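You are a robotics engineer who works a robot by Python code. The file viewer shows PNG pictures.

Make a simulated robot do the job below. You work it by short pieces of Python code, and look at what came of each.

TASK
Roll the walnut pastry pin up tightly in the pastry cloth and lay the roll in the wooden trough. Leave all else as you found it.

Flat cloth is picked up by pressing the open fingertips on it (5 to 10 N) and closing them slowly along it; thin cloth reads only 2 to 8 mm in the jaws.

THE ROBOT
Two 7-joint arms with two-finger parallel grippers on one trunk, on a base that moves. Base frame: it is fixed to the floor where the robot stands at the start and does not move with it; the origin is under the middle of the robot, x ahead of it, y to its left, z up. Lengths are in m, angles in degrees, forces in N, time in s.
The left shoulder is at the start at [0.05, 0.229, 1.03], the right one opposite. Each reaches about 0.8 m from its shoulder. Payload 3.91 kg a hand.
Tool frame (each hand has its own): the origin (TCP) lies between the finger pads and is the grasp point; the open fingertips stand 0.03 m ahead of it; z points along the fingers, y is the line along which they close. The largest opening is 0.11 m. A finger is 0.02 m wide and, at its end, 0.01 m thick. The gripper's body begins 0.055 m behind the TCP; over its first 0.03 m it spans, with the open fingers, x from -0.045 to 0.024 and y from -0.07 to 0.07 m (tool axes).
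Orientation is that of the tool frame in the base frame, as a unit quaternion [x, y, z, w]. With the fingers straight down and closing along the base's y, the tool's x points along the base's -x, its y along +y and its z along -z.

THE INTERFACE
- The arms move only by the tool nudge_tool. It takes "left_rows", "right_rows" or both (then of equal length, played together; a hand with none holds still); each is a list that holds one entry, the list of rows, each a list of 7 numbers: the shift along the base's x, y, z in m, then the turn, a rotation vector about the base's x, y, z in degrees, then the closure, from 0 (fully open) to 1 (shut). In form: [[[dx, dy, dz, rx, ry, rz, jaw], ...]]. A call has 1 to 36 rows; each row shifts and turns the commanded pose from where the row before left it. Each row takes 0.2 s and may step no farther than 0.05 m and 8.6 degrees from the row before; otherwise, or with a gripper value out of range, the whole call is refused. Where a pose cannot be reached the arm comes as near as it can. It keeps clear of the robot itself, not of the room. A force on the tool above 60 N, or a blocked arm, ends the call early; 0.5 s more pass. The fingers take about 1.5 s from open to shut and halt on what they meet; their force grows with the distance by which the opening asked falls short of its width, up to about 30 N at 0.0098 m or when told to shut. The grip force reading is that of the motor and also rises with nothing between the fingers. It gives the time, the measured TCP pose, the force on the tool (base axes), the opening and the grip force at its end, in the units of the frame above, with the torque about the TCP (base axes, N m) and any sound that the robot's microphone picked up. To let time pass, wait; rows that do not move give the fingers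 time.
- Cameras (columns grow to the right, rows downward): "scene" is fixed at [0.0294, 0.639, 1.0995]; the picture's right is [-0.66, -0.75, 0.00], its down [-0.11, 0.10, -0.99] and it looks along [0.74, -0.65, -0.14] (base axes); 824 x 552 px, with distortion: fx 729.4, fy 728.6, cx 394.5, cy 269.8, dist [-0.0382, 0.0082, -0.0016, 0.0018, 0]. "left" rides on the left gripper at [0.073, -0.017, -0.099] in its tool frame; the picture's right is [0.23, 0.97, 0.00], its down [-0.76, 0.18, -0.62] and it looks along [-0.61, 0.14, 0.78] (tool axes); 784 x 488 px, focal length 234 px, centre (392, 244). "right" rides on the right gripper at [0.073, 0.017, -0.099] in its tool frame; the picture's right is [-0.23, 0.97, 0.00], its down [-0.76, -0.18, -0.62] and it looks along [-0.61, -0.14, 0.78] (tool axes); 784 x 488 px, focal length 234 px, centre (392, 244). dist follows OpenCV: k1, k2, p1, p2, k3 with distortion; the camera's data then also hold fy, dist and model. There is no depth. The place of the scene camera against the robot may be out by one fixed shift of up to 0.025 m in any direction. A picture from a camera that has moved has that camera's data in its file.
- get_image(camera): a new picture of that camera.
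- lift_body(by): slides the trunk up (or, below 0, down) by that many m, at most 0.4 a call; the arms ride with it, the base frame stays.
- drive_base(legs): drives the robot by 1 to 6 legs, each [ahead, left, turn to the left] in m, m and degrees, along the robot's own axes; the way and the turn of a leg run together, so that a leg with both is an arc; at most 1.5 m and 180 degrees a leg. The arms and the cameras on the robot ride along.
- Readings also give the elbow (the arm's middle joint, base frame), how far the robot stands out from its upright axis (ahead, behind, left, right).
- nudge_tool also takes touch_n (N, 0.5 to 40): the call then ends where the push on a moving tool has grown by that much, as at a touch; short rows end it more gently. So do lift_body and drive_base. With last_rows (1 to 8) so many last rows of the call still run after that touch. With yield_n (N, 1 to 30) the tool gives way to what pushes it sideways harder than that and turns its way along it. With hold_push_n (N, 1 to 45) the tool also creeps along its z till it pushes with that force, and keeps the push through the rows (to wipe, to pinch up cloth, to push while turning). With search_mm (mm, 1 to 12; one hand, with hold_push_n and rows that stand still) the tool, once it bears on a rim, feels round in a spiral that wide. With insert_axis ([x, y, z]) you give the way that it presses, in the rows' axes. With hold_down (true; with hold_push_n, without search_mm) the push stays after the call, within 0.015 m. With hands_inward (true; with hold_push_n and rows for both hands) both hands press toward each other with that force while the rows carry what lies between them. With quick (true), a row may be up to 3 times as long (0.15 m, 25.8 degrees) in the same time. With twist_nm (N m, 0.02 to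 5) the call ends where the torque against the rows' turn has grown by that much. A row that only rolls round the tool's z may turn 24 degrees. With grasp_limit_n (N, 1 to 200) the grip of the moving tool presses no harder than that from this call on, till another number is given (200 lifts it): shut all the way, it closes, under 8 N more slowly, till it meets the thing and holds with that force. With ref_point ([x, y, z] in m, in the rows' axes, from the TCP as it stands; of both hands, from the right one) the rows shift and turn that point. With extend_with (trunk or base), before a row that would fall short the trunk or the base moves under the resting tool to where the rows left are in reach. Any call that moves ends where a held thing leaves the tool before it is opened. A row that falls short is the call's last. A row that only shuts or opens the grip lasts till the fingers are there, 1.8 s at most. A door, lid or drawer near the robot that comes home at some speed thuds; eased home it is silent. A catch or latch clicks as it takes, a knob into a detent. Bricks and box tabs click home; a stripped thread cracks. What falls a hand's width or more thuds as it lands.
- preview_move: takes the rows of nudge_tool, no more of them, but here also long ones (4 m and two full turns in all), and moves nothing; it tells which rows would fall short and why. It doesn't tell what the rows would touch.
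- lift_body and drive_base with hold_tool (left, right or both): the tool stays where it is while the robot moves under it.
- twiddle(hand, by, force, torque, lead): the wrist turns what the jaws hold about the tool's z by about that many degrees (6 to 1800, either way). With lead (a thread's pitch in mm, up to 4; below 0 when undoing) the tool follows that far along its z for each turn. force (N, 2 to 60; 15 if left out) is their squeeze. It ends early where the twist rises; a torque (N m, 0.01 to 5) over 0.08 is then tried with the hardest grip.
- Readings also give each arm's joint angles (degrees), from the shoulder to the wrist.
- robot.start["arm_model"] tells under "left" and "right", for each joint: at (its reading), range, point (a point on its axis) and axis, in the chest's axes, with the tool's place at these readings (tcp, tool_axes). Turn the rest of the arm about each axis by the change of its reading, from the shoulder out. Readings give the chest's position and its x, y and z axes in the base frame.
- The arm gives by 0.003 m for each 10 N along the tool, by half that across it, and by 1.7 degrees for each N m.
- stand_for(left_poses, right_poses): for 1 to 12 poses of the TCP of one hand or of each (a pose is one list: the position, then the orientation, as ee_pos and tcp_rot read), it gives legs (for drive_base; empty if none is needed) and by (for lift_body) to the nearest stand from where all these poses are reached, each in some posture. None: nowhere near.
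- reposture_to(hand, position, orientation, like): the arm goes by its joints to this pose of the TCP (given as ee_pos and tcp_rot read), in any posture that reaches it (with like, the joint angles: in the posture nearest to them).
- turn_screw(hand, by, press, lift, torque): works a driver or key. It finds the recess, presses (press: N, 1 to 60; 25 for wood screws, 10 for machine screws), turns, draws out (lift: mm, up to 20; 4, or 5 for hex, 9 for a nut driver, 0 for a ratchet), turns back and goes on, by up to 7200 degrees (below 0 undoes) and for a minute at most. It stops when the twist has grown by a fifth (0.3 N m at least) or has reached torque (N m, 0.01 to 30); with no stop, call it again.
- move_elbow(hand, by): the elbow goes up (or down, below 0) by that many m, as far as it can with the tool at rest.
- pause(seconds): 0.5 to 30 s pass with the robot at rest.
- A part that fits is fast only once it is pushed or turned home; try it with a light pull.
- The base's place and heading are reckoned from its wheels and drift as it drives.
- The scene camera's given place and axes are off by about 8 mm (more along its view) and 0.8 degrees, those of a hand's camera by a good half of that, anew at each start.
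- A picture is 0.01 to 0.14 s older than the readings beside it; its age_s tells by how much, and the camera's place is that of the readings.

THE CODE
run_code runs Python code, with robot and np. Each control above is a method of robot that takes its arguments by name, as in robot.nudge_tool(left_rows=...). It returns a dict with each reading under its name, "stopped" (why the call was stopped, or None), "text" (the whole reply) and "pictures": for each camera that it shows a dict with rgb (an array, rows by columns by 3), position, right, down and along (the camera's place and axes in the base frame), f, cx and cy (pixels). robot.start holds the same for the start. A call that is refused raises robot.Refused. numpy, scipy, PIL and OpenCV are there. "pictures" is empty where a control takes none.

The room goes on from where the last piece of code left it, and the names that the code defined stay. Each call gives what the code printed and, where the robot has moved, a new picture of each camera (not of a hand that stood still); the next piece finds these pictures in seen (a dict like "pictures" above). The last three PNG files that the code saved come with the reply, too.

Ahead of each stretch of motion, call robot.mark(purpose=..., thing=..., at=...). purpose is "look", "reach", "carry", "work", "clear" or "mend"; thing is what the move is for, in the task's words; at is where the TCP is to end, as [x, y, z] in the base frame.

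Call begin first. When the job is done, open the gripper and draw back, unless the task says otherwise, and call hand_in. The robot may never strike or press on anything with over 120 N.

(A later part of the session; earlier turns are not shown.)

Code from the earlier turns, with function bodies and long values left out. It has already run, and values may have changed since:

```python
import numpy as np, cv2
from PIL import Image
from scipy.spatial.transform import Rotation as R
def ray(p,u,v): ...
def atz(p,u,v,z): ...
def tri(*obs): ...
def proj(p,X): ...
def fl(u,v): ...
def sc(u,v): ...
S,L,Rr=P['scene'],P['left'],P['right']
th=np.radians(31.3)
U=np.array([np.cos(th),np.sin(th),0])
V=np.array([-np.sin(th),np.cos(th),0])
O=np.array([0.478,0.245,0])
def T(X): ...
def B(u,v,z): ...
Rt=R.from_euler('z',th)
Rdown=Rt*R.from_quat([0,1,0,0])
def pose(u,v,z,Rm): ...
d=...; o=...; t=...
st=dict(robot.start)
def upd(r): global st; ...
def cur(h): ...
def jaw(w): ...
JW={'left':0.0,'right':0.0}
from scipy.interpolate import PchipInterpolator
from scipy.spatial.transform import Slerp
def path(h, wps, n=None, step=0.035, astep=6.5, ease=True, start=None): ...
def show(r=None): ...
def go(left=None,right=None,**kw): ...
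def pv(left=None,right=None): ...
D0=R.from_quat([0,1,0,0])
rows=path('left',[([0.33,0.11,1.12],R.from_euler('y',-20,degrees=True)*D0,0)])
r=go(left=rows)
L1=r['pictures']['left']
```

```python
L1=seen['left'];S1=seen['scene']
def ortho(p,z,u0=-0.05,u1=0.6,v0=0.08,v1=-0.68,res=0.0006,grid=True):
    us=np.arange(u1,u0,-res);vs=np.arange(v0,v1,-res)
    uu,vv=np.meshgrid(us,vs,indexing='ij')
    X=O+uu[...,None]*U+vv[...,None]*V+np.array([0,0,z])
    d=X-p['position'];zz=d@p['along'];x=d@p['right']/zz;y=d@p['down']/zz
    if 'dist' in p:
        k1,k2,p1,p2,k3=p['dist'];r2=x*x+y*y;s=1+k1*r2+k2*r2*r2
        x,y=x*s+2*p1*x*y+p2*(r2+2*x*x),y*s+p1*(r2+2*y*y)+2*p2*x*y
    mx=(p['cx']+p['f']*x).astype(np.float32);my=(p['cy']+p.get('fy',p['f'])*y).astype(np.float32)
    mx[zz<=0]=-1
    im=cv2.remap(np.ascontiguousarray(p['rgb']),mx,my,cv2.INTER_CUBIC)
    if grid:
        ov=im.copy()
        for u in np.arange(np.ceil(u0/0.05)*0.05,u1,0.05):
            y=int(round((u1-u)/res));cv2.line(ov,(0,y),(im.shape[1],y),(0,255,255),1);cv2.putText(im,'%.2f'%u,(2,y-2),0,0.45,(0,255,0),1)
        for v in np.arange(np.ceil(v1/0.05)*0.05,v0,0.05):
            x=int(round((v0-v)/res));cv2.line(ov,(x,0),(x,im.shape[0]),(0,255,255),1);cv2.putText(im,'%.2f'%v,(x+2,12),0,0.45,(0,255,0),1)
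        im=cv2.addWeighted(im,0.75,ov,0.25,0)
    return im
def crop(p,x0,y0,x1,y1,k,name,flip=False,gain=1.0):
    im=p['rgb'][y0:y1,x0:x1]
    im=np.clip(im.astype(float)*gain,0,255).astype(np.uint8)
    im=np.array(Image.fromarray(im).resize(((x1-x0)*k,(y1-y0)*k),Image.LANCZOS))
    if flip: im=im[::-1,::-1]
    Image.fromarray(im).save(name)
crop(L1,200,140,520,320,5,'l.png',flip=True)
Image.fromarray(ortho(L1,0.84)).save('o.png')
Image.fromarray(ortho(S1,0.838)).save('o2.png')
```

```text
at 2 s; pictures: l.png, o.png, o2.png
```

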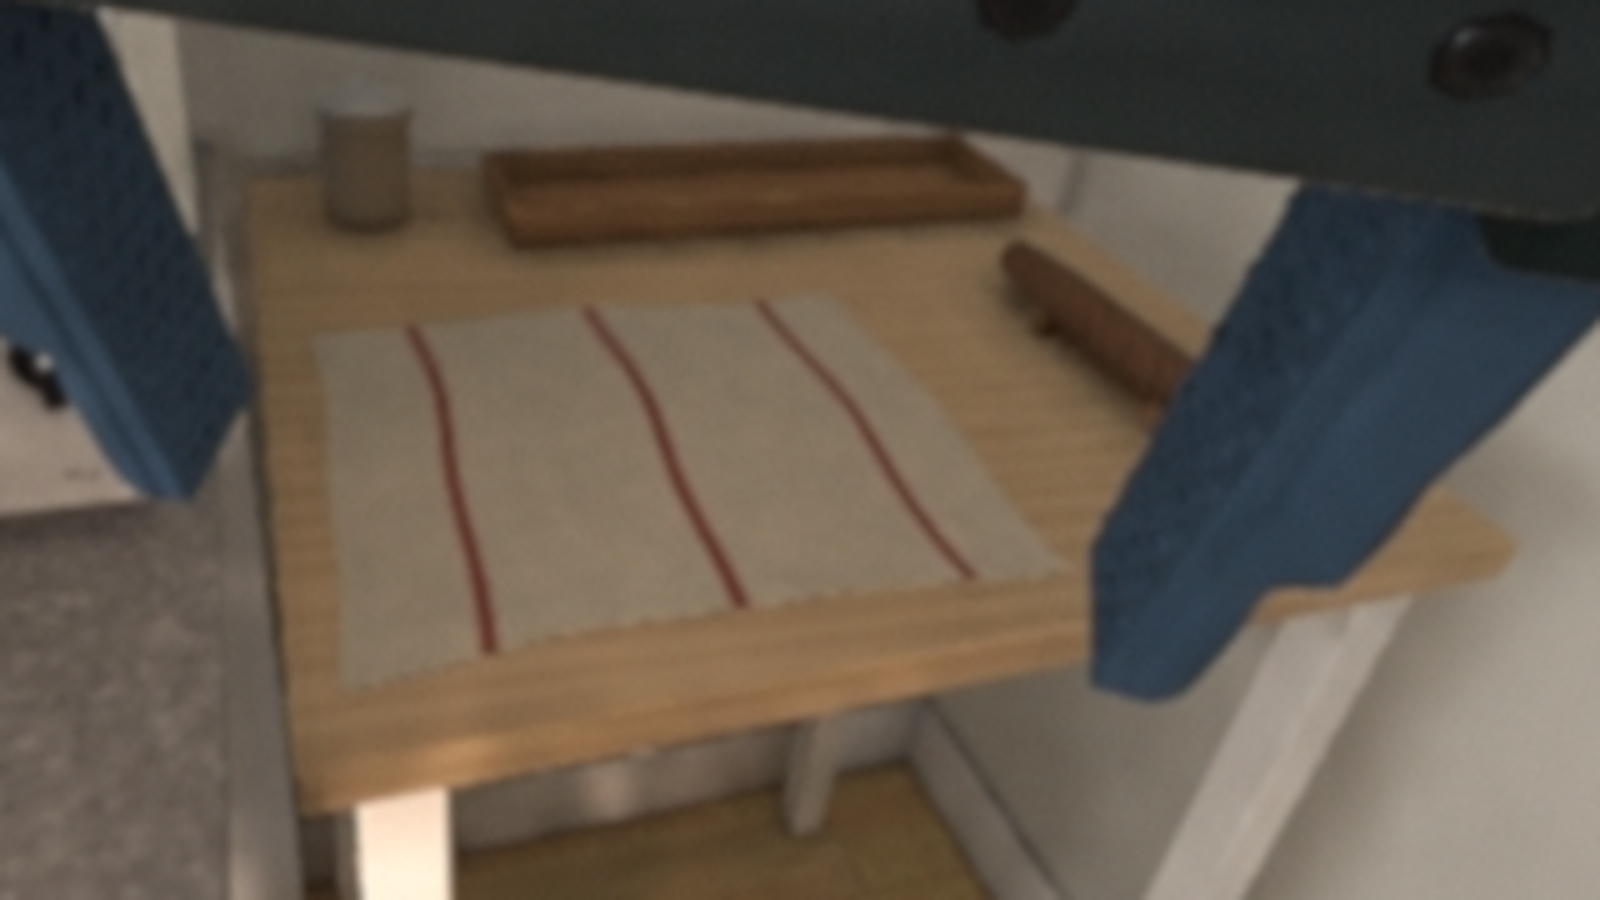

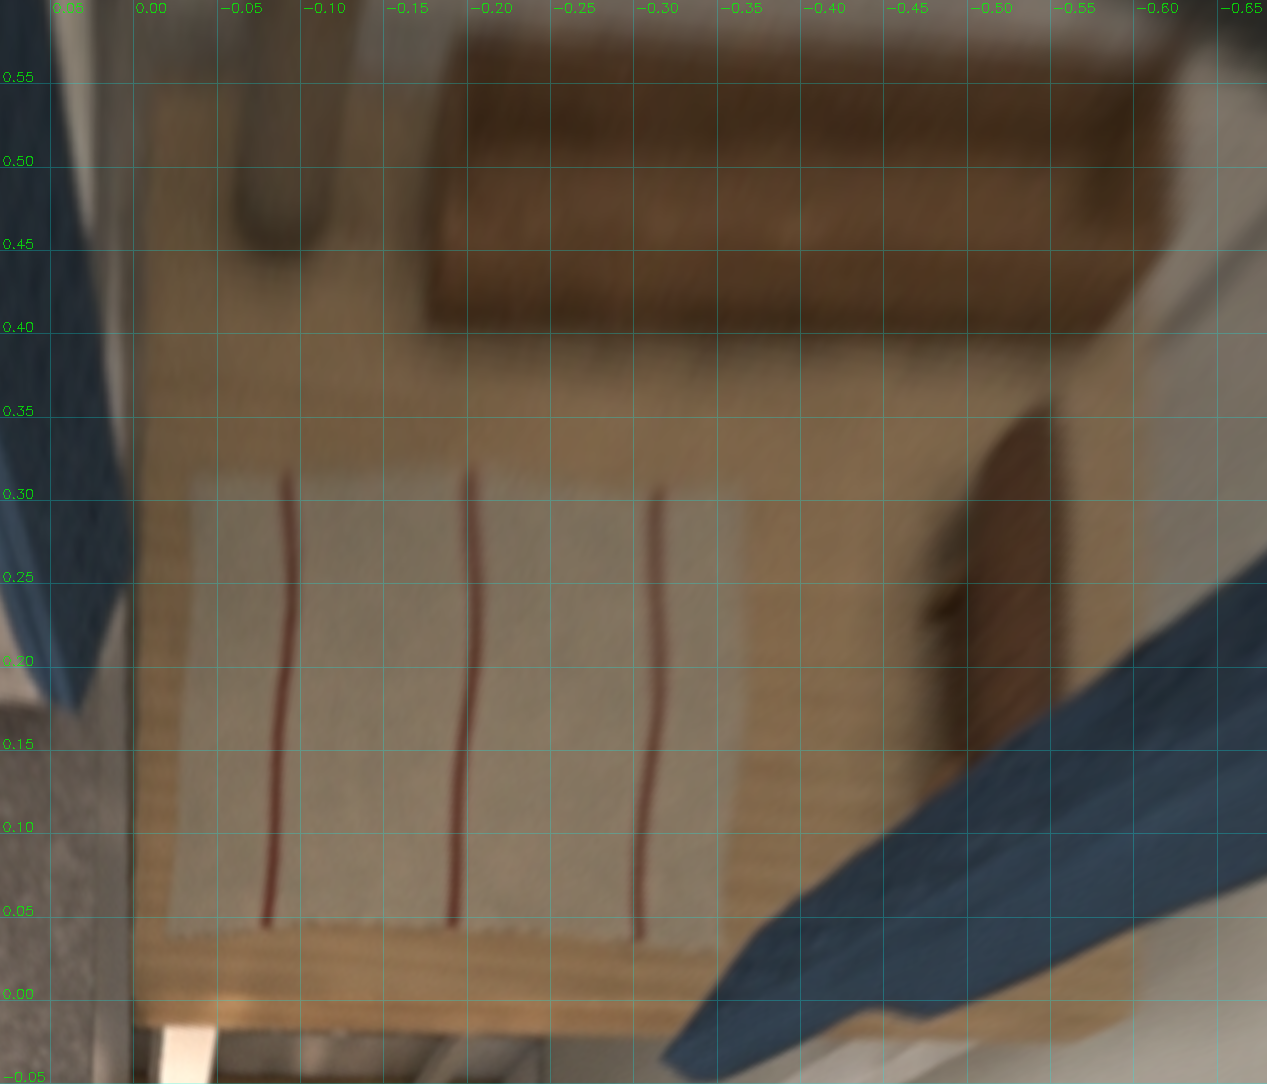

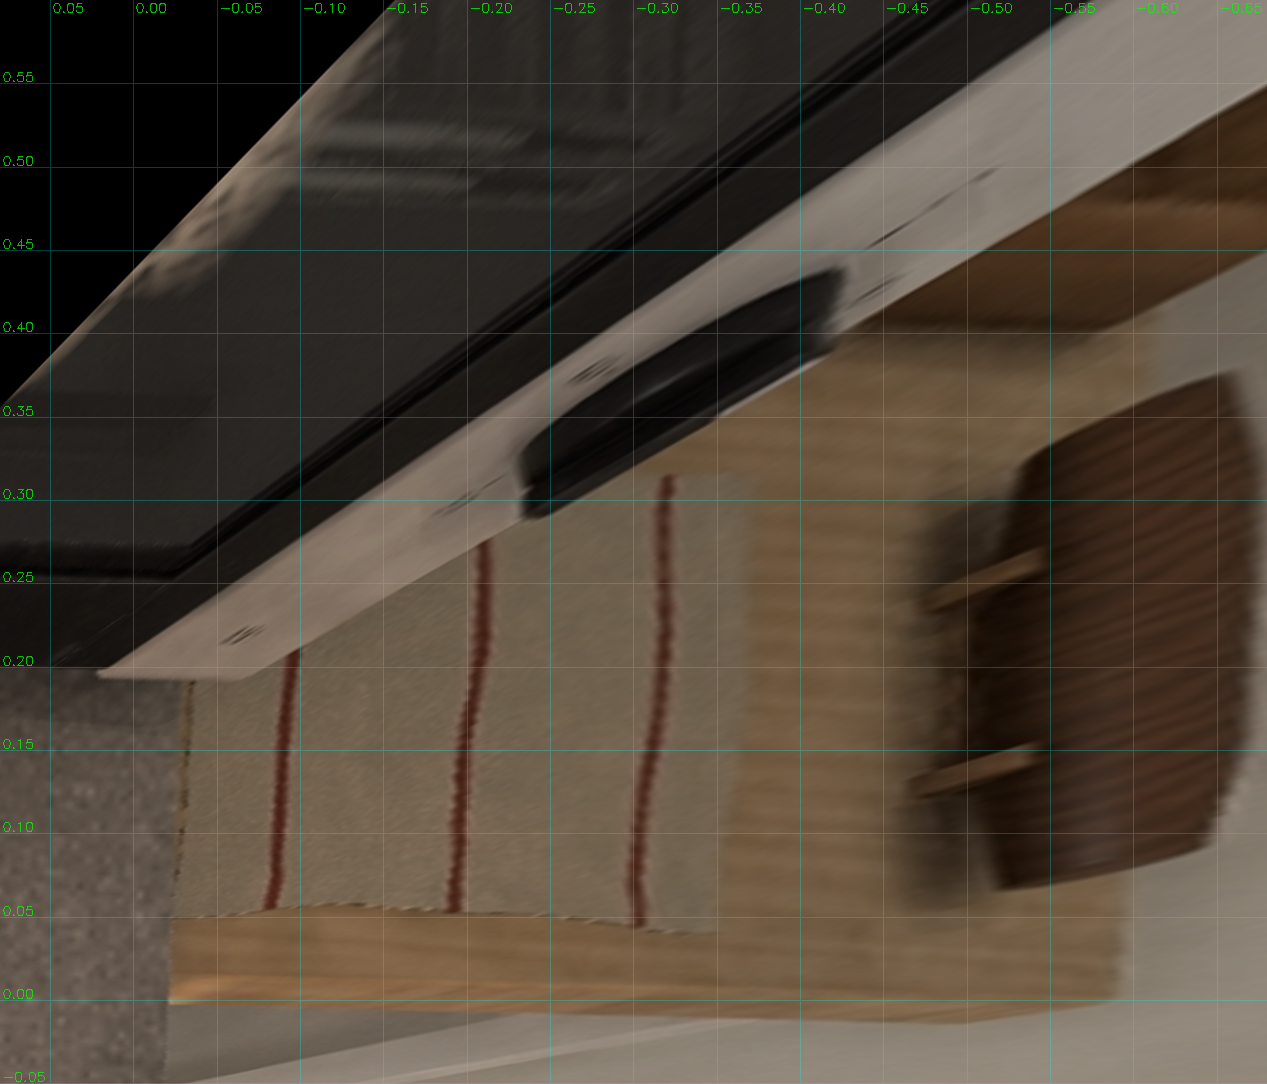

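```python
AM=robot.start['arm_model']
def fk(h,q,base):
    # base: (chest position, Rotation); returns tcp, Rot, joint points, axes
    m=AM[h];Rm=np.eye(3);t=np.zeros(3);pts=[];axs=[]
    for i in range(7):
        p=np.array(m['point'][i]);a=np.array(m['axis'][i]);a=a/np.linalg.norm(a)
        pts.append(Rm@p+t);axs.append(Rm@a)
        Ri=R.from_rotvec(a*np.radians(q[i]-m['at'][i])).as_matrix()
        t=Rm@(p-Ri@p)+t;Rm=Rm@Ri
    c,Rb=base;Rb=Rb.as_matrix()
    return Rb@(Rm@np.array(m['tcp'])+t)+c,R.from_matrix(Rb@Rm@np.array(m['tool_axes']).T),np.array(pts)@Rb.T+c,np.array(axs)@Rb.T
def ik(h,q,base,p,Rg,it=60,k0=0.02):
    q=np.array(q,float);rg=np.array(AM[h]['range']);mid=rg.mean(1);hw=(rg[:,1]-rg[:,0])/2
    for _ in range(it):
        x,Rx,pts,ax=fk(h,q,base)
        e=np.concatenate([p-x,0.25*(Rg*Rx.inv()).as_rotvec()])
        J=np.vstack([np.cross(ax,x-pts).T,0.25*ax.T])
        Jp=J.T@np.linalg.inv(J@J.T+1e-4*np.eye(6))
        g=-((q-mid)/hw)**5*k0*10
        dq=Jp@e+(np.eye(7)-Jp@J)@g
        dq=dq*min(1,0.2/np.abs(dq).max())
        q=np.clip(q+np.degrees(dq),rg[:,0]+1,rg[:,1]-1)
    x,Rx,pts,ax=fk(h,q,base)
    return q,np.linalg.norm(p-x),np.degrees((Rg*Rx.inv()).magnitude()),pts
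b0=(np.array(st['chest position']),R.identity())
print(fk('left',st['left_joint angles'],b0)[0],st['left_ee_pos'])
def RT(yaw=0,roll=0,lean=0):
    # table axes: yaw about z, lean = fingers toward +u, roll = fingers toward +v
    return Rt*R.from_euler('x',roll,degrees=True)*R.from_euler('y',-lean,degrees=True)*R.from_euler('z',yaw,degrees=True)*D0
def segd(a,b,c,d):
    s=np.linspace(0,1,15)[:,None];return np.linalg.norm((a+s*(b-a))[:,None]-(c+s*(d-c))[None],axis=2).min()
seqR=[('pin',(0.18,-0.49,0.875),RT()),('lay',(0.18,-0.24,0.875),RT()),('pinch',(0.265,-0.33,0.87),RT()),('fold',(0.265,-0.22,0.91),RT(roll=-15)),
 ('mid',(0.2,-0.28,0.97),RT(-45,30)),('s1',(0.18,-0.27,0.90),RT(-90,65)),('s4',(0.18,-0.0,0.885),RT(-90,65)),('mid',(0.2,-0.1,0.97),RT(-45,30)),('grip',(0.18,-0.04,0.875),RT(0,10)),('mid',(0.3,-0.2,0.97),RT(-45)),('trough',(0.46,-0.375,0.885),RT(-90))]
seqL=[('pinch',(0.085,-0.33,0.87),RT(lean=15)),('fold',(0.085,-0.22,0.91),RT(roll=-15,lean=15))]
for (bu,bv,phi,dz) in [(-0.26,-0.17,20,0),(-0.24,-0.2,25,0.05),(-0.24,-0.25,30,0.05)]:
    base=(B(bu,bv,1.03+dz),R.from_euler('z',31.3+phi,degrees=True));print('---',bu,bv,phi,dz)
    res={}
    for h,seq in(('right',seqR),('left',seqL)):
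        q=st[h+'_joint angles']
        for n,p,Rg in seq:
            q,e,ea,pts=ik(h,q,base,B(*p),Rg);res[h,n]=(pts,B(*p))
            print(h,n,q.round(0),round(e,3),round(ea,1),'elb',T(pts[3]))
    for n in('pinch','fold'):
        a,pa=res['right',n];b,pb=res['left',n]
        print(n,'clear',min(segd(*x,*y) for x in[(a[1],a[3]),(a[3],a[5]),(a[5],pa)] for y in[(b[1],b[3]),(b[3],b[5]),(b[5],pb)]).round(3))
```

```text
[0.3294871  0.10980824 1.1212804 ] [0.3305, 0.1097, 1.1209]
--- -0.26 -0.17 20 0
right pin [  65.  101.  -61.  120.  -84.   91. -140.] 0.0 0.0 elb [-0.062 -0.669  1.057]
right lay [101.  56. -96. 120. -83.  90. -97.] 0.0 0.0 elb [ 0.125 -0.536  1.065]
right pinch [  98.   66.  -95.  105.  -86.   92. -121.] 0.0 0.0 elb [ 0.094 -0.577  1.049]
right fold [ 112.   37. -110.   93.  -77.   98. -109.] 0.0 0.0 elb [ 0.151 -0.448  1.122]
right mid [ 98.  77. -78. 118. -65.  80. -72.] 0.0 0.0 elb [ 0.048 -0.619  1.046]
right s1 [ 63.  93. -74. 123. -32.  40. -75.] 0.0 0.0 elb [-0.023 -0.658  1.033]
right s4 [  70.   42.  -78.  112. -100.   29.   -5.] 0.0 0.0 elb [ 0.147 -0.471  0.95 ]
right mid [ 99.  45. -81. 108. -76.  72. -51.] 0.0 0.0 elb [ 0.151 -0.484  1.068]
right grip [ 99.  24. -95.  97. -83.  78. -87.] 0.0 0.0 elb [ 0.173 -0.373  1.072]
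right mid [ 114.   39. -103.   83.  -72.   95.  -72.] 0.0 0.0 elb [ 0.146 -0.456  1.13 ]
right trough [ 96.  37. -96.  33. -85.  93. -74.] 0.0 0.0 elb [ 0.167 -0.439  1.057]
left pinch [-62. 146.  79. 118.  88. -66. 123.] 0.367 58.6 elb [-0.121  0.292  1.152]
left fold [-59. 146.  77. 119.  94. -52. 102.] 0.217 34.0 elb [-0.127  0.289  1.164]
pinch clear 0.18
fold clear 0.18
--- -0.24 -0.2 25 0.05
right pin [  58.  110.  -68.  129.  -87.   76. -134.] 0.0 0.0 elb [-0.037 -0.686  1.134]
right lay [ 91.  58. -94. 126. -92.  87. -88.] 0.0 0.0 elb [ 0.172 -0.54   1.082]
right pinch [  86.   72.  -90.  114.  -92.   88. -113.] 0.0 0.0 elb [ 0.129 -0.598  1.073]
right fold [ 106.   42. -109.  100.  -82.   95.  -99.] 0.0 0.0 elb [ 0.198 -0.46   1.141]
right mid [ 88.  85. -76. 128. -72.  71. -67.] 0.0 0.0 elb [ 0.076 -0.644  1.083]
right s1 [ 54.  97. -79. 129. -26.  28. -89.] 0.0 0.0 elb [ 0.023 -0.672  1.093]
right s4 [  53.   41.  -68.  113. -117.   32.    1.] 0.0 0.0 elb [ 0.164 -0.471  0.937]
right mid [ 91.  48. -80. 116. -87.  69. -42.] 0.0 0.0 elb [ 0.194 -0.492  1.085]
right grip [ 92.  26. -96. 101. -91.  75. -80.] 0.0 0.0 elb [ 0.212 -0.371  1.088]
right mid [ 108.   45. -101.   94.  -77.   91.  -63.] 0.0 0.0 elb [ 0.19  -0.48   1.149]
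right trough [ 92.  51. -95.  56. -87.  88. -61.] 0.0 0.0 elb [ 0.189 -0.505  1.085]
left pinch [-65. 146.  76. 125.  78. -67. 131.] 0.371 62.0 elb [-0.136  0.275  1.189]
left fold [-65. 146.  73. 124.  82. -50. 107.] 0.215 35.1 elb [-0.136  0.275  1.188]
pinch clear 0.18
fold clear 0.18
--- -0.24 -0.25 30 0.05
right pin [  57.  112.  -68.  135.  -88.   76. -125.] 0.0 0.0 elb [-0.002 -0.718  1.139]
right lay [ 92.  56. -95. 124. -91.  86. -81.] 0.0 0.0 elb [ 0.206 -0.539  1.085]
right pinch [  87.   71.  -90.  115.  -92.   88. -106.] 0.0 0.0 elb [ 0.164 -0.613  1.073]
right fold [ 106.   40. -109.   98.  -80.   95.  -95.] 0.0 0.0 elb [ 0.22  -0.464  1.142]
right mid [ 88.  83. -76. 131. -76.  70. -58.] 0.0 0.0 elb [ 0.119 -0.66   1.083]
right s1 [ 54.  96. -79. 133. -32.  19. -81.] 0.0 0.0 elb [ 0.065 -0.697  1.091]
right s4 [  49.   36.  -62.  110. -124.   36.    5.] 0.0 0.0 elb [ 0.178 -0.469  0.916]
right mid [ 91.  46. -80. 114. -90.  69. -37.] 0.0 0.0 elb [ 0.221 -0.491  1.086]
right grip [ 92.  24. -96.  96. -91.  75. -77.] 0.0 0.0 elb [ 0.224 -0.369  1.088]
right mid [ 108.   45. -101.   93.  -77.   91.  -58.] 0.0 0.0 elb [ 0.214 -0.488  1.149]
right trough [ 92.  55. -95.  62. -88.  88. -54.] 0.0 0.0 elb [ 0.207 -0.537  1.085]
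left pinch [-65. 146.  75. 127.  77. -66. 124.] 0.344 58.0 elb [-0.178  0.232  1.189]
left fold [-65. 146.  72. 123.  86. -48.  95.] 0.191 31.3 elb [-0.178  0.232  1.187]
pinch clear 0.18
fold clear 0.18
at 2 s; pictures: none, as the robot has not moved
```

```python
def line_vz(obs):
    A=[];b=[]
    for p,u,v in obs:
        o,d=ray(p,u,v);ov,oz=(o-O)@V,o[2];dv,dz=d@V,d[2]
        n=np.array([dz,-dv]);n/=np.linalg.norm(n);A.append(n);b.append(n@[ov,oz])
    return np.linalg.lstsq(np.array(A),np.array(b),rcond=None)[0]
print('rail v,z',line_vz([(S1,400,180),(S1,650,183),(L1,5,269),(L1,130,301)]))
rng=np.random.default_rng(0)
def sols(h,base,p,Rg,n=25):
    rg=np.array(AM[h]['range']);out=[]
    for i in range(n):
        q,e,ea,pts=ik(h,rng.uniform(rg[:,0],rg[:,1]),base,p,Rg,it=70)
        if e<0.002 and ea<1: out.append((q,pts))
    return out
seqL=[('pinch',(0.085,-0.33,0.87),RT(lean=20)),('fold',(0.085,-0.22,0.91),RT(roll=-15,lean=20))]
for (bu,bv,phi,dz) in [(-0.26,-0.15,0,0.0),(-0.26,-0.15,12,0.0)]:
    base=(B(bu,bv,1.03+dz),R.from_euler('z',31.3+phi,degrees=True));print('---',bu,bv,phi,dz)
    for q,pts in sols('left',base,B(*seqL[0][1]),seqL[0][2]): print(q.round(0),T(pts[3]))
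    q=st['right_joint angles']
    for n,p,Rg in seqR:
        q,e,ea,pts=ik('right',q,base,B(*p),Rg);print(n,q.round(0),round(e,3),round(ea,1),'elb',T(pts[3]))
```

```text
rail v,z [-0.74360876  1.06720484]
--- -0.26 -0.15 0 0.0
[107. -19. -99.  87. -93.  82. -74.] [ 0.066 -0.039  1.111]
[107. -19. -99.  87. -92.  82. -74.] [ 0.066 -0.039  1.111]
[102. -18. -95.  87.  82. -87. 106.] [ 0.073 -0.036  1.087]
[107. -19. -99.  87. -92.  81. -74.] [ 0.065 -0.04   1.113]
[103. -18. -96.  87.  83. -86. 106.] [ 0.072 -0.037  1.091]
[  86.  -18.  -84.   87.   66. -102.  102.] [ 0.077 -0.037  1.01 ]
[103. -18. -96.  87.  84. -85. 106.] [ 0.071 -0.037  1.095]
[107. -19. -99.  87. -92.  82. -74.] [ 0.066 -0.039  1.111]
pin [  98.   67.  -94.  104.  -86.   93. -143.] 0.0 0.0 elb [-0.07  -0.656  1.049]
lay [ 103.   30. -100.  102.  -80.   85. -109.] 0.0 0.0 elb [ 0.063 -0.516  1.089]
pinch [  99.   35.  -99.   85.  -82.   88. -131.] 0.0 0.0 elb [ 0.052 -0.542  1.07 ]
fold [ 108.    9. -107.   70.  -76.   96. -123.] 0.0 0.0 elb [ 0.085 -0.41   1.121]
mid [100.  48. -84. 100. -63.  78. -82.] 0.0 0.0 elb [ 0.008 -0.597  1.071]
s1 [ 68.  60. -71. 106. -45.  52. -65.] 0.0 0.0 elb [-0.048 -0.638  0.971]
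s4 [ 74.  18. -82.  94. -78.  33. -30.] 0.0 0.0 elb [ 0.08  -0.455  0.948]
mid [100.  20. -84.  90. -71.  71. -65.] 0.0 0.0 elb [ 0.083 -0.467  1.083]
grip [  98.    1.  -94.   79.  -79.   78. -102.] 0.0 0.0 elb [ 0.097 -0.362  1.072]
mid [ 110.    9. -101.   57.  -69.   94.  -88.] 0.0 0.0 elb [ 0.082 -0.406  1.131]
trough [  95.    7. -102.   14.  -77.   89.  -83.] 0.05 3.7 elb [ 0.099 -0.395  1.055]
--- -0.26 -0.15 12 0.0
pin [  84.   87.  -77.  114.  -88.   96. -142.] 0.0 0.0 elb [-0.067 -0.659  1.031]
lay [ 103.   47.  -98.  114.  -82.   87. -102.] 0.0 0.0 elb [ 0.096 -0.528  1.076]
pinch [  99.   55.  -97.   98.  -85.   90. -126.] 0.0 0.0 elb [ 0.074 -0.562  1.059]
fold [ 111.   28. -109.   86.  -77.   96. -115.] 0.0 0.0 elb [ 0.124 -0.434  1.126]
mid [ 99.  67. -81. 111. -64.  79. -77.] 0.0 0.0 elb [ 0.027 -0.608  1.055]
s1 [ 64.  81. -71. 116. -38.  46. -71.] 0.0 0.0 elb [-0.039 -0.647  1.006]
s4 [ 73.  35. -81. 106. -89.  29. -16.] 0.0 0.0 elb [ 0.119 -0.466  0.953]
mid [ 99.  37. -83. 102. -74.  72. -57.] 0.0 0.0 elb [ 0.122 -0.479  1.074]
grip [ 99.  17. -95.  92. -81.  77. -93.] 0.0 0.0 elb [ 0.144 -0.371  1.074]
mid [ 113.   29. -103.   75.  -70.   94.  -78.] 0.0 0.0 elb [ 0.119 -0.439  1.134]
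trough [ 94.  16. -94.   6. -87.  93. -88.] 0.011 1.0 elb [ 0.146 -0.366  1.052]
at 2 s; pictures: none, as the robot has not moved
```

```python
def swivel(pts):
    s,e,w=pts[1],pts[3],pts[5];a=(w-s)/np.linalg.norm(w-s);d=(e-s)-a*((e-s)@a);up=np.array([0,0,1.])-a*a[2];up/=np.linalg.norm(up)
    return np.degrees(np.arcsin(d@up/np.linalg.norm(d)))
def iks(h,q,base,p,Rg,sw,it=80):
    q=np.array(q,float);rg=np.array(AM[h]['range'])
    for _ in range(it):
        x,Rx,pts,ax=fk(h,q,base)
        s0=swivel(pts);gs=np.zeros(7)
        for i in range(4):
            qq=q.copy();qq[i]+=0.1;gs[i]=(swivel(fk(h,qq,base)[2])-s0)/0.1
        e=np.concatenate([p-x,0.25*(Rg*Rx.inv()).as_rotvec(),[0.05*np.radians(sw-s0)]])
        J=np.vstack([np.cross(ax,x-pts).T,0.25*ax.T,0.05*gs])
        dq=np.linalg.solve(J.T@J+2e-5*np.eye(7),J.T@e);dq*=min(1,0.2/np.abs(dq).max())
        q=np.clip(q+np.degrees(dq),rg[:,0]+1,rg[:,1]-1)
        if np.abs(dq).max()<1e-4:break
    x,Rx,pts,ax=fk(h,q,base)
    return q,np.linalg.norm(p-x),np.degrees((Rg*Rx.inv()).magnitude()),pts
seqR=[('pin',(0.18,-0.49,0.875),RT()),('lay',(0.18,-0.15,0.875),RT()),('pinch',(0.265,-0.065,0.87),RT(lean=10)),('fold',(0.265,-0.17,0.91),RT(roll=15,lean=10)),
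 ('mid',(0.2,-0.18,0.97),RT(-45,30)),('s1',(0.18,-0.13,0.885),RT(-90,65)),('s4',(0.18,-0.39,0.905),RT(-90,65)),('mid',(0.2,-0.37,0.97),RT(-90,30)),('mid',(0.2,-0.37,0.97),RT(-45,10)),('grip',(0.18,-0.36,0.875),RT(0,0)),('mid',(0.3,-0.37,0.97),RT(-45)),('trough',(0.46,-0.375,0.885),RT(-90,lean=15))]
seqL=[('wait',(-0.042,0.054,1.06),RT(lean=15)),('pinch',(0.085,-0.054,0.87),RT(lean=15)),('fold',(0.085,-0.16,0.91),RT(roll=15,lean=15))]
bu,bv,phi,dz=-0.26,-0.125,12,0
base=(B(bu,bv,1.03+dz),R.from_euler('z',31.3+phi,degrees=True))
for sw in(10,35):
  res={};print('swivel',sw)
  for h,seq,q in(('right',seqR,st['right_joint angles']),('left',seqL,[120,35,-90,125,100,-90,50])):
    for n,p,Rg in seq:
        q,e,ea,pts=iks(h,q,base,B(*p),Rg,sw);res[h,n]=(pts,B(*p),q)
        print(h,n,q.round(0),round(e,3),round(ea,1),'elb',T(pts[3]))
  for n in('pinch','fold'):
    a,pa,_=res['right',n];b,pb,_=res['left',n]
    print(n,'clear',min(segd(*x,*y) for x in[(a[1],a[3]),(a[3],a[5]),(a[5],pa)] for y in[(b[1],b[3]),(b[3],b[5]),(b[5],pb)]).round(3))
print('now swivel',swivel(fk('right',st['right_joint angles'],b0)[2]),swivel(fk('left',st['left_joint angles'],b0)[2]))
# oven side, by triangulation
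print('oven corner',T(tri((L,*fl(698,395)),(Rr,*fl(126,533)))[0]), T(tri((L,*fl(698,395)),(Rr,*fl(126,533)),(L1,483,219))[0]))
```

```text
swivel 10
right pin [ 169.   83. -146.  116.  -81.   89. -147.] 0.133 21.6 elb [-0.075 -0.633  1.074]
right lay [ 104.   35. -100.  107.  -80.   85.  -97.] 0.0 0.0 elb [ 0.123 -0.444  1.089]
right pinch [  99.   18.  -98.   84.  -90.   83. -102.] 0.0 0.0 elb [ 0.143 -0.352  1.077]
right fold [ 108.   44. -103.  101.  -81.   70. -110.] 0.0 0.0 elb [ 0.1   -0.488  1.1  ]
right mid [ 120.   54. -108.  110.  -58.   64.  -73.] 0.0 0.0 elb [ 0.055 -0.538  1.124]
right s1 [  95.   62. -109.  117.  -36.   24.  -66.] 0.0 0.0 elb [ 0.051 -0.563  1.039]
right s4 [ 51.  96. -62. 103. -21.  67. -93.] 0.0 0.0 elb [-0.103 -0.643  1.046]
right mid [-15. 108.  22. 106. -46.  75. -59.] 0.0 0.0 elb [-0.06  -0.616  1.123]
right mid [-30. 112.  42. 108. -62.  86. -91.] 0.0 0.0 elb [-0.028 -0.598  1.135]
right grip [ -54.  110.   55.  119.  -80.   84. -124.] 0.0 0.0 elb [-0.003 -0.597  1.092]
right mid [-58. 126.  66.  83. -72.  95. -97.] 0.0 0.0 elb [ 0.053 -0.539  1.128]
right trough [-65. 138.  76.  55. -86.  75. -66.] 0.147 14.0 elb [ 0.093 -0.483  1.128]
left wait [126.  44. -71. 134. 125. -99.  85.] 0.0 0.0 elb [-0.119  0.346  1.175]
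left pinch [101.  18. -95. 120.  83. -83.  92.] 0.0 0.0 elb [0.015 0.244 1.087]
left fold [ 103.  -11.  -89.   96.   88. -103.   92.] 0.0 0.0 elb [0.044 0.093 1.096]
pinch clear 0.178
fold clear 0.178
swivel 35
right pin [ 169.   60. -146.  131.  -60.   62. -158.] 0.264 48.9 elb [-0.062 -0.586  1.188]
right lay [ 125.   27. -126.  107.  -64.   65. -104.] 0.0 0.0 elb [ 0.097 -0.414  1.182]
right pinch [ 115.   12. -122.   84.  -71.   67. -105.] 0.0 0.0 elb [ 0.122 -0.328  1.152]
right fold [ 130.   35. -133.  101.  -62.   51. -117.] 0.0 0.0 elb [ 0.076 -0.457  1.188]
right mid [ 145.   43. -142.  110.  -34.   49.  -91.] 0.0 0.0 elb [ 0.023 -0.504  1.216]
right s1 [ 125.   49. -146.  117.   30.   23. -123.] 0.007 1.0 elb [ 0.065 -0.52   1.137]
right s4 [  31.  101.  -39.  109.  -15.   68. -104.] 0.063 15.6 elb [-0.11  -0.641  1.076]
right mid [ -7. 127.  -1. 106. -25.  63. -77.] 0.0 0.0 elb [-0.07  -0.572  1.212]
right mid [ -13.  130.   12.  108.  -45.   69. -104.] 0.0 0.0 elb [-0.051 -0.554  1.224]
right grip [ -27.  127.   18.  119.  -66.   63. -130.] 0.0 0.0 elb [-0.01  -0.555  1.192]
right mid [ -39.  137.   33.   83.  -53.   80. -105.] 0.0 0.0 elb [ 0.035 -0.506  1.2  ]
right trough [-65. 146.  47.  47. -61.  66. -73.] 0.051 4.8 elb [ 0.111 -0.445  1.13 ]
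left wait [ 158.   45. -104.  134.  134.  -81.   70.] 0.0 0.0 elb [-0.213  0.329  1.245]
left pinch [ 123.   12. -114.  120.   95.  -61.   92.] 0.0 0.0 elb [-0.011  0.211  1.188]
left fold [ 121.  -13. -102.   96.  105.  -85.   90.] 0.0 0.0 elb [0.011 0.077 1.181]
pinch clear 0.178
fold clear 0.174
now swivel 3.1021857287427688 40.17665374327126
oven corner [0.113 0.032 0.89 ] [0.112 0.032 0.889]
at 2 s; pictures: none, as the robot has not moved
```

```python
pL=np.array([0.26,0.14,1.08]);RL=R.from_euler('y',-15,degrees=True)*D0
q,e,ea,pts=iks('left',[126,44,-71,134,125,-99,85],b0,pL,RL,15);print(q.round(0),e,ea,pts[3].round(3))
robot.mark(purpose='reach',thing='pastry cloth',at=list(pL))
try:
    r=upd(robot.reposture_to(hand='left',position=list(map(float,pL)),orientation=list(map(float,RL.as_quat())),like=list(map(float,q))));show(r);print(r['text'])
except robot.Refused as e: print('refused',e)
```

```text
[ 135.   45.  -79.  129.  127. -100.   90.] 2.912547649780282e-09 6.288019295987534e-07 [0.212 0.433 1.198]
refused it found no way there; nothing moved
at 2 s; pictures: scene
```

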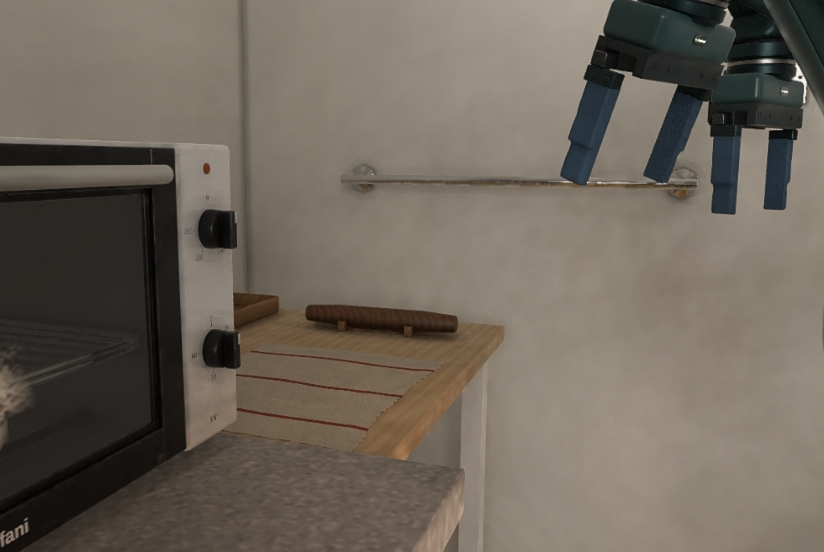

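```python
q0=np.array(st['left_joint angles']);p0,_=cur('left')
def jpath(h,q0,q1,base):
    Ps=[];Es=[]
    for s in np.linspace(0,1,21):
        x,Rx,pts,ax=fk(h,q0+s*(q1-q0),base);Ps.append(x);Es.append(pts[3])
    Ps=np.array(Ps);a,b=Ps[0],Ps[-1];t=np.clip((Ps-a)@(b-a)/((b-a)@(b-a)),0,1)
    return np.linalg.norm(Ps-(a+t[:,None]*(b-a)),axis=1).max(),min(a[2],b[2])-Ps[:,2].min(),Ps,np.array(Es)
d,s,Ps,Es=jpath('left',q0,q,b0);print(d,s);print(Ps[::2].round(3))
for pL in ([0.26,0.14,1.08],[0.26,0.22,1.05],[0.24,0.3,1.05],[0.2,0.3,1.0],[0.26,0.16,1.0]):
  for sw in(-20,0,20,40):
    q,e,ea,pts=iks('left',[126,44,-71,134,125,-99,85],b0,np.array(pL),RL,sw)
    d,s,Ps,Es=jpath('left',q0,q,b0);print(pL,sw,q.round(0),round(e,3),round(d,3),round(s,3))
```

```text
0.19756792434578324 0.0
[[0.329 0.11  1.121]
 [0.33  0.195 1.153]
 [0.314 0.265 1.164]
 [0.298 0.311 1.155]
 [0.291 0.327 1.135]
 [0.293 0.315 1.116]
 [0.297 0.281 1.105]
 [0.295 0.235 1.101]
 [0.285 0.19  1.098]
 [0.271 0.156 1.09 ]
 [0.26  0.14  1.08 ]]
[0.26, 0.14, 1.08] -20 [ 102.   29.  -41.  129.  122. -114.  110.] 0.043 0.217 0.0
[0.26, 0.14, 1.08] 0 [ 118.   40.  -60.  129.  124. -111.   98.] 0.0 0.197 0.0
[0.26, 0.14, 1.08] 20 [141.  45. -85. 129. 129. -96.  87.] 0.0 0.198 0.0
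[0.26, 0.14, 1.08] 40 [ 166.   43. -112.  129.  137.  -83.   75.] 0.0 0.198 0.0
[0.26, 0.22, 1.05] -20 [ 102.   57.  -46.  137.  122. -114.   88.] 0.013 0.137 0.0
[0.26, 0.22, 1.05] 0 [ 136.   65.  -84.  137.  125. -102.   77.] 0.0 0.14 0.0
[0.26, 0.22, 1.05] 20 [ 169.   60. -126.  137.  131.  -87.   66.] 0.021 0.158 0.0
[0.26, 0.22, 1.05] 40 [ 169.   47. -146.  139.  143.  -76.   52.] 0.091 0.174 0.0
[0.24, 0.3, 1.05] -20 [ 158.   83. -103.  138.  125. -110.   61.] 0.0 0.113 0.001
[0.24, 0.3, 1.05] 0 [ 169.   74. -146.  140.  133. -101.   52.] 0.099 0.163 0.0
[0.24, 0.3, 1.05] 20 [ 169.   63. -146.  140.  139.  -88.   39.] 0.108 0.17 0.0
[0.24, 0.3, 1.05] 40 [ 169.   53. -146.  141.  149.  -81.   23.] 0.132 0.172 0.0
[0.2, 0.3, 1.0] -20 [  79.  100.  -25.  143.  127. -104.   57.] 0.032 0.087 0.0
[0.2, 0.3, 1.0] 0 [ 169.   83. -146.  143.  127.  -99.   58.] 0.066 0.178 0.0
[0.2, 0.3, 1.0] 20 [ 169.   68. -146.  143.  133.  -81.   46.] 0.092 0.183 0.0
[0.2, 0.3, 1.0] 40 [ 169.   55. -146.  143.  144.  -69.   33.] 0.123 0.184 0.0
[0.26, 0.16, 1.0] -20 [  90.   38.  -45.  143.  113. -114.  106.] 0.022 0.197 0.0
[0.26, 0.16, 1.0] 0 [ 111.   49.  -67.  143.  115. -103.   98.] 0.0 0.188 0.0
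[0.26, 0.16, 1.0] 20 [140.  52. -97. 143. 120. -86.  89.] 0.0 0.193 0.0
[0.26, 0.16, 1.0] 40 [ 167.   45. -124.  143.  128.  -70.   78.] 0.0 0.191 0.0
at 2 s; pictures: none, as the robot has not moved
```

```python
pL=np.array([0.255,0.195,1.06])
q,e,ea,pts=iks('left',[126,44,-71,134,125,-99,85],b0,pL,RL,2);print(q.round(0),e,ea,pts[3].round(3),jpath('left',q0,q,b0)[:2])
robot.mark(purpose='reach',thing='pastry cloth',at=list(pL))
try:
    r=upd(robot.reposture_to(hand='left',position=list(map(float,pL)),orientation=list(map(float,RL.as_quat())),like=list(map(float,q))));show(r);print(r['text'])
except robot.Refused as e: print('refused',e)
```

```text
[ 130.   58.  -75.  136.  126. -104.   84.] 6.3202416365307854e-09 1.2433206675048087e-06 [0.185 0.481 1.152] (np.float64(0.15134003377944974), np.float64(0.0))
stopped: None
left T [-0.216  0.073  1.06 ] z-axis [ 0.22 -0.14 -0.97] F [ 0.4 -0.1  0. ] w 0.1098 g 0.1 elb [-0.121  0.349  1.145] [127.0, 57.2, -71.6, 135.4, 126.1, -105.4, 85.3]
right T [-0.319 -0.239  1.089] z-axis [ 0.  0. -1.] F [0.9 0.5 0. ] w 0.11 g 0.0 elb [-0.509 -0.443  1.169] [121.4, 36.4, -77.5, 108.2, -54.3, 109.2, -98.9]
time_s: 7.1
left_ee_pos: [0.2555, 0.1952, 1.06]
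left_tcp_rot: [0.001, 0.992, -0.002, 0.129]
left_force: [0.4, 0.1, 0.0]
left_wrist_torque: [-0.02, 0.0, -0.01]
left_width: 0.1098
left_finger_force: 0.1
left_joint angles: [127.0, 57.2, -71.6, 135.4, 126.1, -105.4, 85.3]
left_elbow: [0.1936, 0.4801, 1.1448]
right_ee_pos: [0.33, -0.1247, 1.0888]
right_tcp_rot: [0.0, 1.0, 0.001, 0.0]
right_force: [0.5, 0.9, 0.0]
right_wrist_torque: [-0.01, 0.02, 0.01]
right_width: 0.11
right_finger_force: 0.0
right_joint angles: [121.4, 36.4, -77.5, 108.2, -54.3, 109.2, -98.9]
right_elbow: [0.2732, -0.3979, 1.1694]
trunk travel left (down, up): [-0.25, 0.253]
robot x, y, heading: [-0.0033, 0.001, -0.2]
stands out: [0.375, 0.295, 0.543, 0.461]
chest position: [-0.0008, -0.0009, 1.0291]
chest axes: [[1.0, 0.0, -0.0001], [0.0, 1.0, 0.0], [0.0001, 0.0, 1.0]]
at 7 s; pictures: scene, left
```

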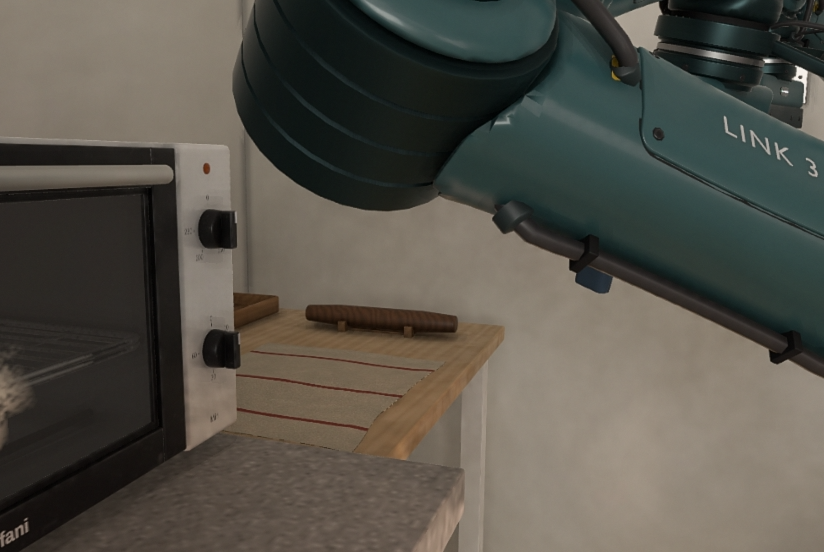

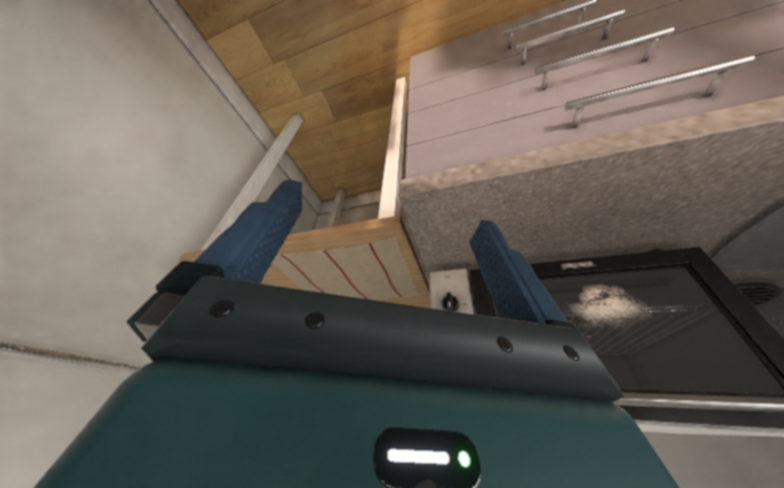

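```python
L2=seen['left']
A=[];b=[]
for p,u,v in [(L1,640,329),(L1,770,326),(L2,640,402),(L2,770,408),(S1,20,178),(S1,160,174)]:
    o,d=ray(p,u,v);n=np.array([d[2],-(d@U)]);n/=np.linalg.norm(n);A.append(n);b.append(n@[(o-O)@U,o[2]])
hz=np.linalg.lstsq(np.array(A),np.array(b),rcond=None)[0];print('handle u,z',hz)
print('knob',T(tri((L2,450,302),(S1,232,350))[0]))
if hz[0]>0.055:
    robot.mark(purpose='reach',thing='walnut pastry pin',at=list(B(0.055,-0.215,1.089)))
    r=upd(robot.drive_base(legs=[[0,0,31.5],[0.263,-0.132,0]]));show(r);print(r['robot x, y, heading'],T(r['chest position']))
```

```text
handle u,z [0.11469706 1.09634169]
knob [0.118 0.066 0.952]
stopped: stopped in leg 2: the robot was blocked (the scanner: something stands in the base's way); the commanded pose is now the measured one
left T [-0.09   0.142  1.061] z-axis [ 0.26 -0.   -0.97] F [-0.2 -0.1 -0.4] w 0.1098 g 0.1 elb [-0.153  0.422  1.143] [127.0, 57.1, -71.5, 135.5, 126.1, -105.5, 85.3]
right T [-0.013 -0.176  1.088] z-axis [ 0.  0. -1.] F [0.4 0.2 0. ] w 0.11 g 0.1 elb [-0.068 -0.45   1.17 ] [121.4, 36.4, -77.6, 108.3, -54.3, 109.2, -98.9]
[0.2076, 0.0199, 31.7] [-0.345 -0.054  1.028]
at 15 s; pictures: scene, right, left
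```

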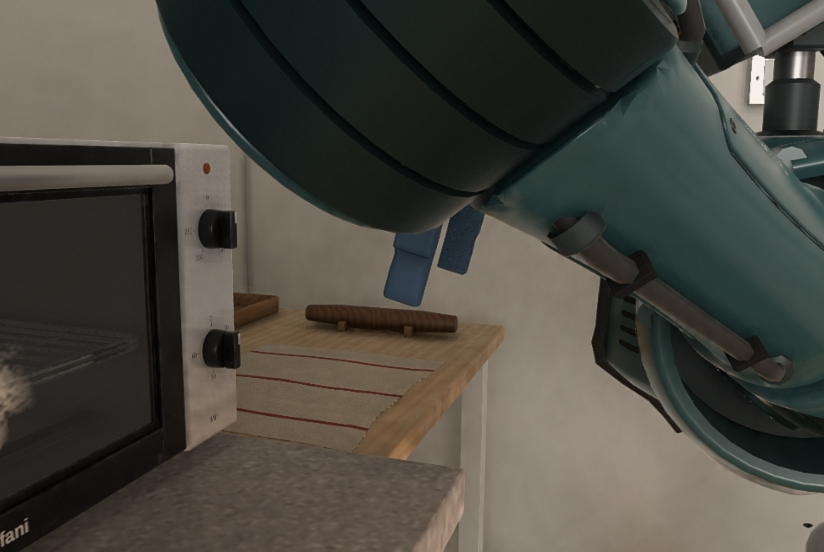

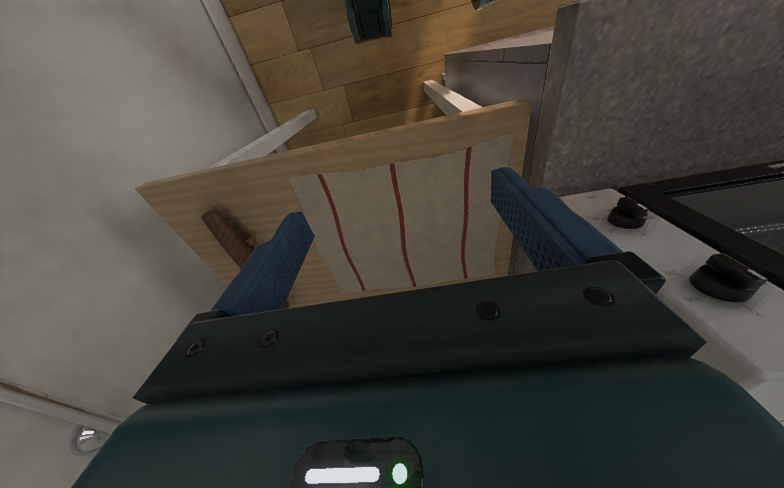

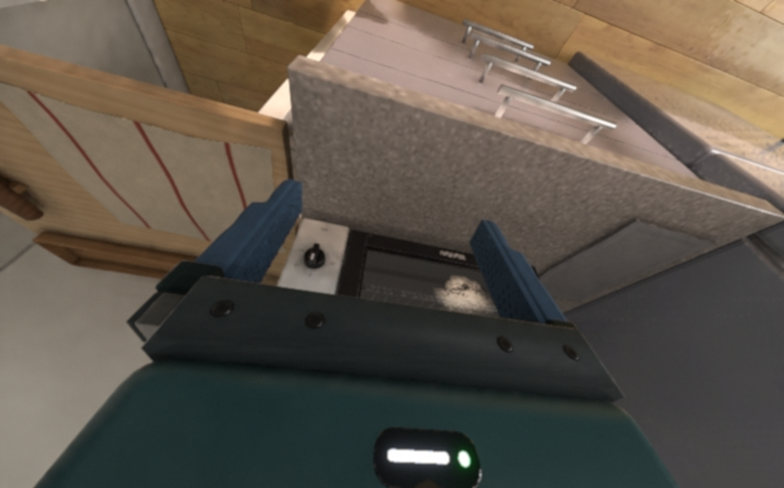

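```python
print(r['text'])
R3=seen['right'];L3=seen['left'];S3=seen['scene']
print('wheel in left start pic',proj(L,[0.195,0.2,0.08]))
Image.fromarray(R3['rgb'][::-1,::-1]).resize((1568,976),Image.LANCZOS).save('r.png')
Image.fromarray(ortho(R3,0.84)).save('o.png')
Image.fromarray(ortho(L3,0.84)).save('o2.png')
```

```text
time_s: 14.8
left_ee_pos: [0.3272, 0.3195, 1.0607]
left_tcp_rot: [-0.271, 0.954, 0.034, 0.126]
left_force: [-0.1, -0.2, -0.4]
left_wrist_torque: [-0.02, 0.02, -0.01]
left_width: 0.1098
left_finger_force: 0.1
left_joint angles: [127.0, 57.1, -71.5, 135.5, 126.1, -105.5, 85.3]
left_elbow: [0.1279, 0.526, 1.143]
right_ee_pos: [0.5585, 0.0884, 1.0878]
right_tcp_rot: [-0.274, 0.962, 0.001, 0.0]
right_force: [0.2, 0.4, 0.0]
right_wrist_torque: [0.0, -0.04, -0.03]
right_width: 0.11
right_finger_force: 0.1
right_joint angles: [121.4, 36.4, -77.6, 108.3, -54.3, 109.2, -98.9]
right_elbow: [0.6539, -0.1752, 1.1696]
trunk travel left (down, up): [-0.249, 0.254]
robot x, y, heading: [0.2076, 0.0199, 31.7]
stands out: [0.375, 0.295, 0.543, 0.461]
chest position: [0.2117, 0.0197, 1.028]
chest axes: [[0.8493, 0.5279, 0.0], [-0.5279, 0.8493, 0.0], [0.0, 0.0, 1.0]]
stops so far: 1
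stopped in leg 2: the robot was blocked (the scanner: something stands in the base's way); the commanded pose is now the measured one
wheel in left start pic [397.11258702   7.51485089]
at 15 s; pictures: r.png, o.png, o2.png
```

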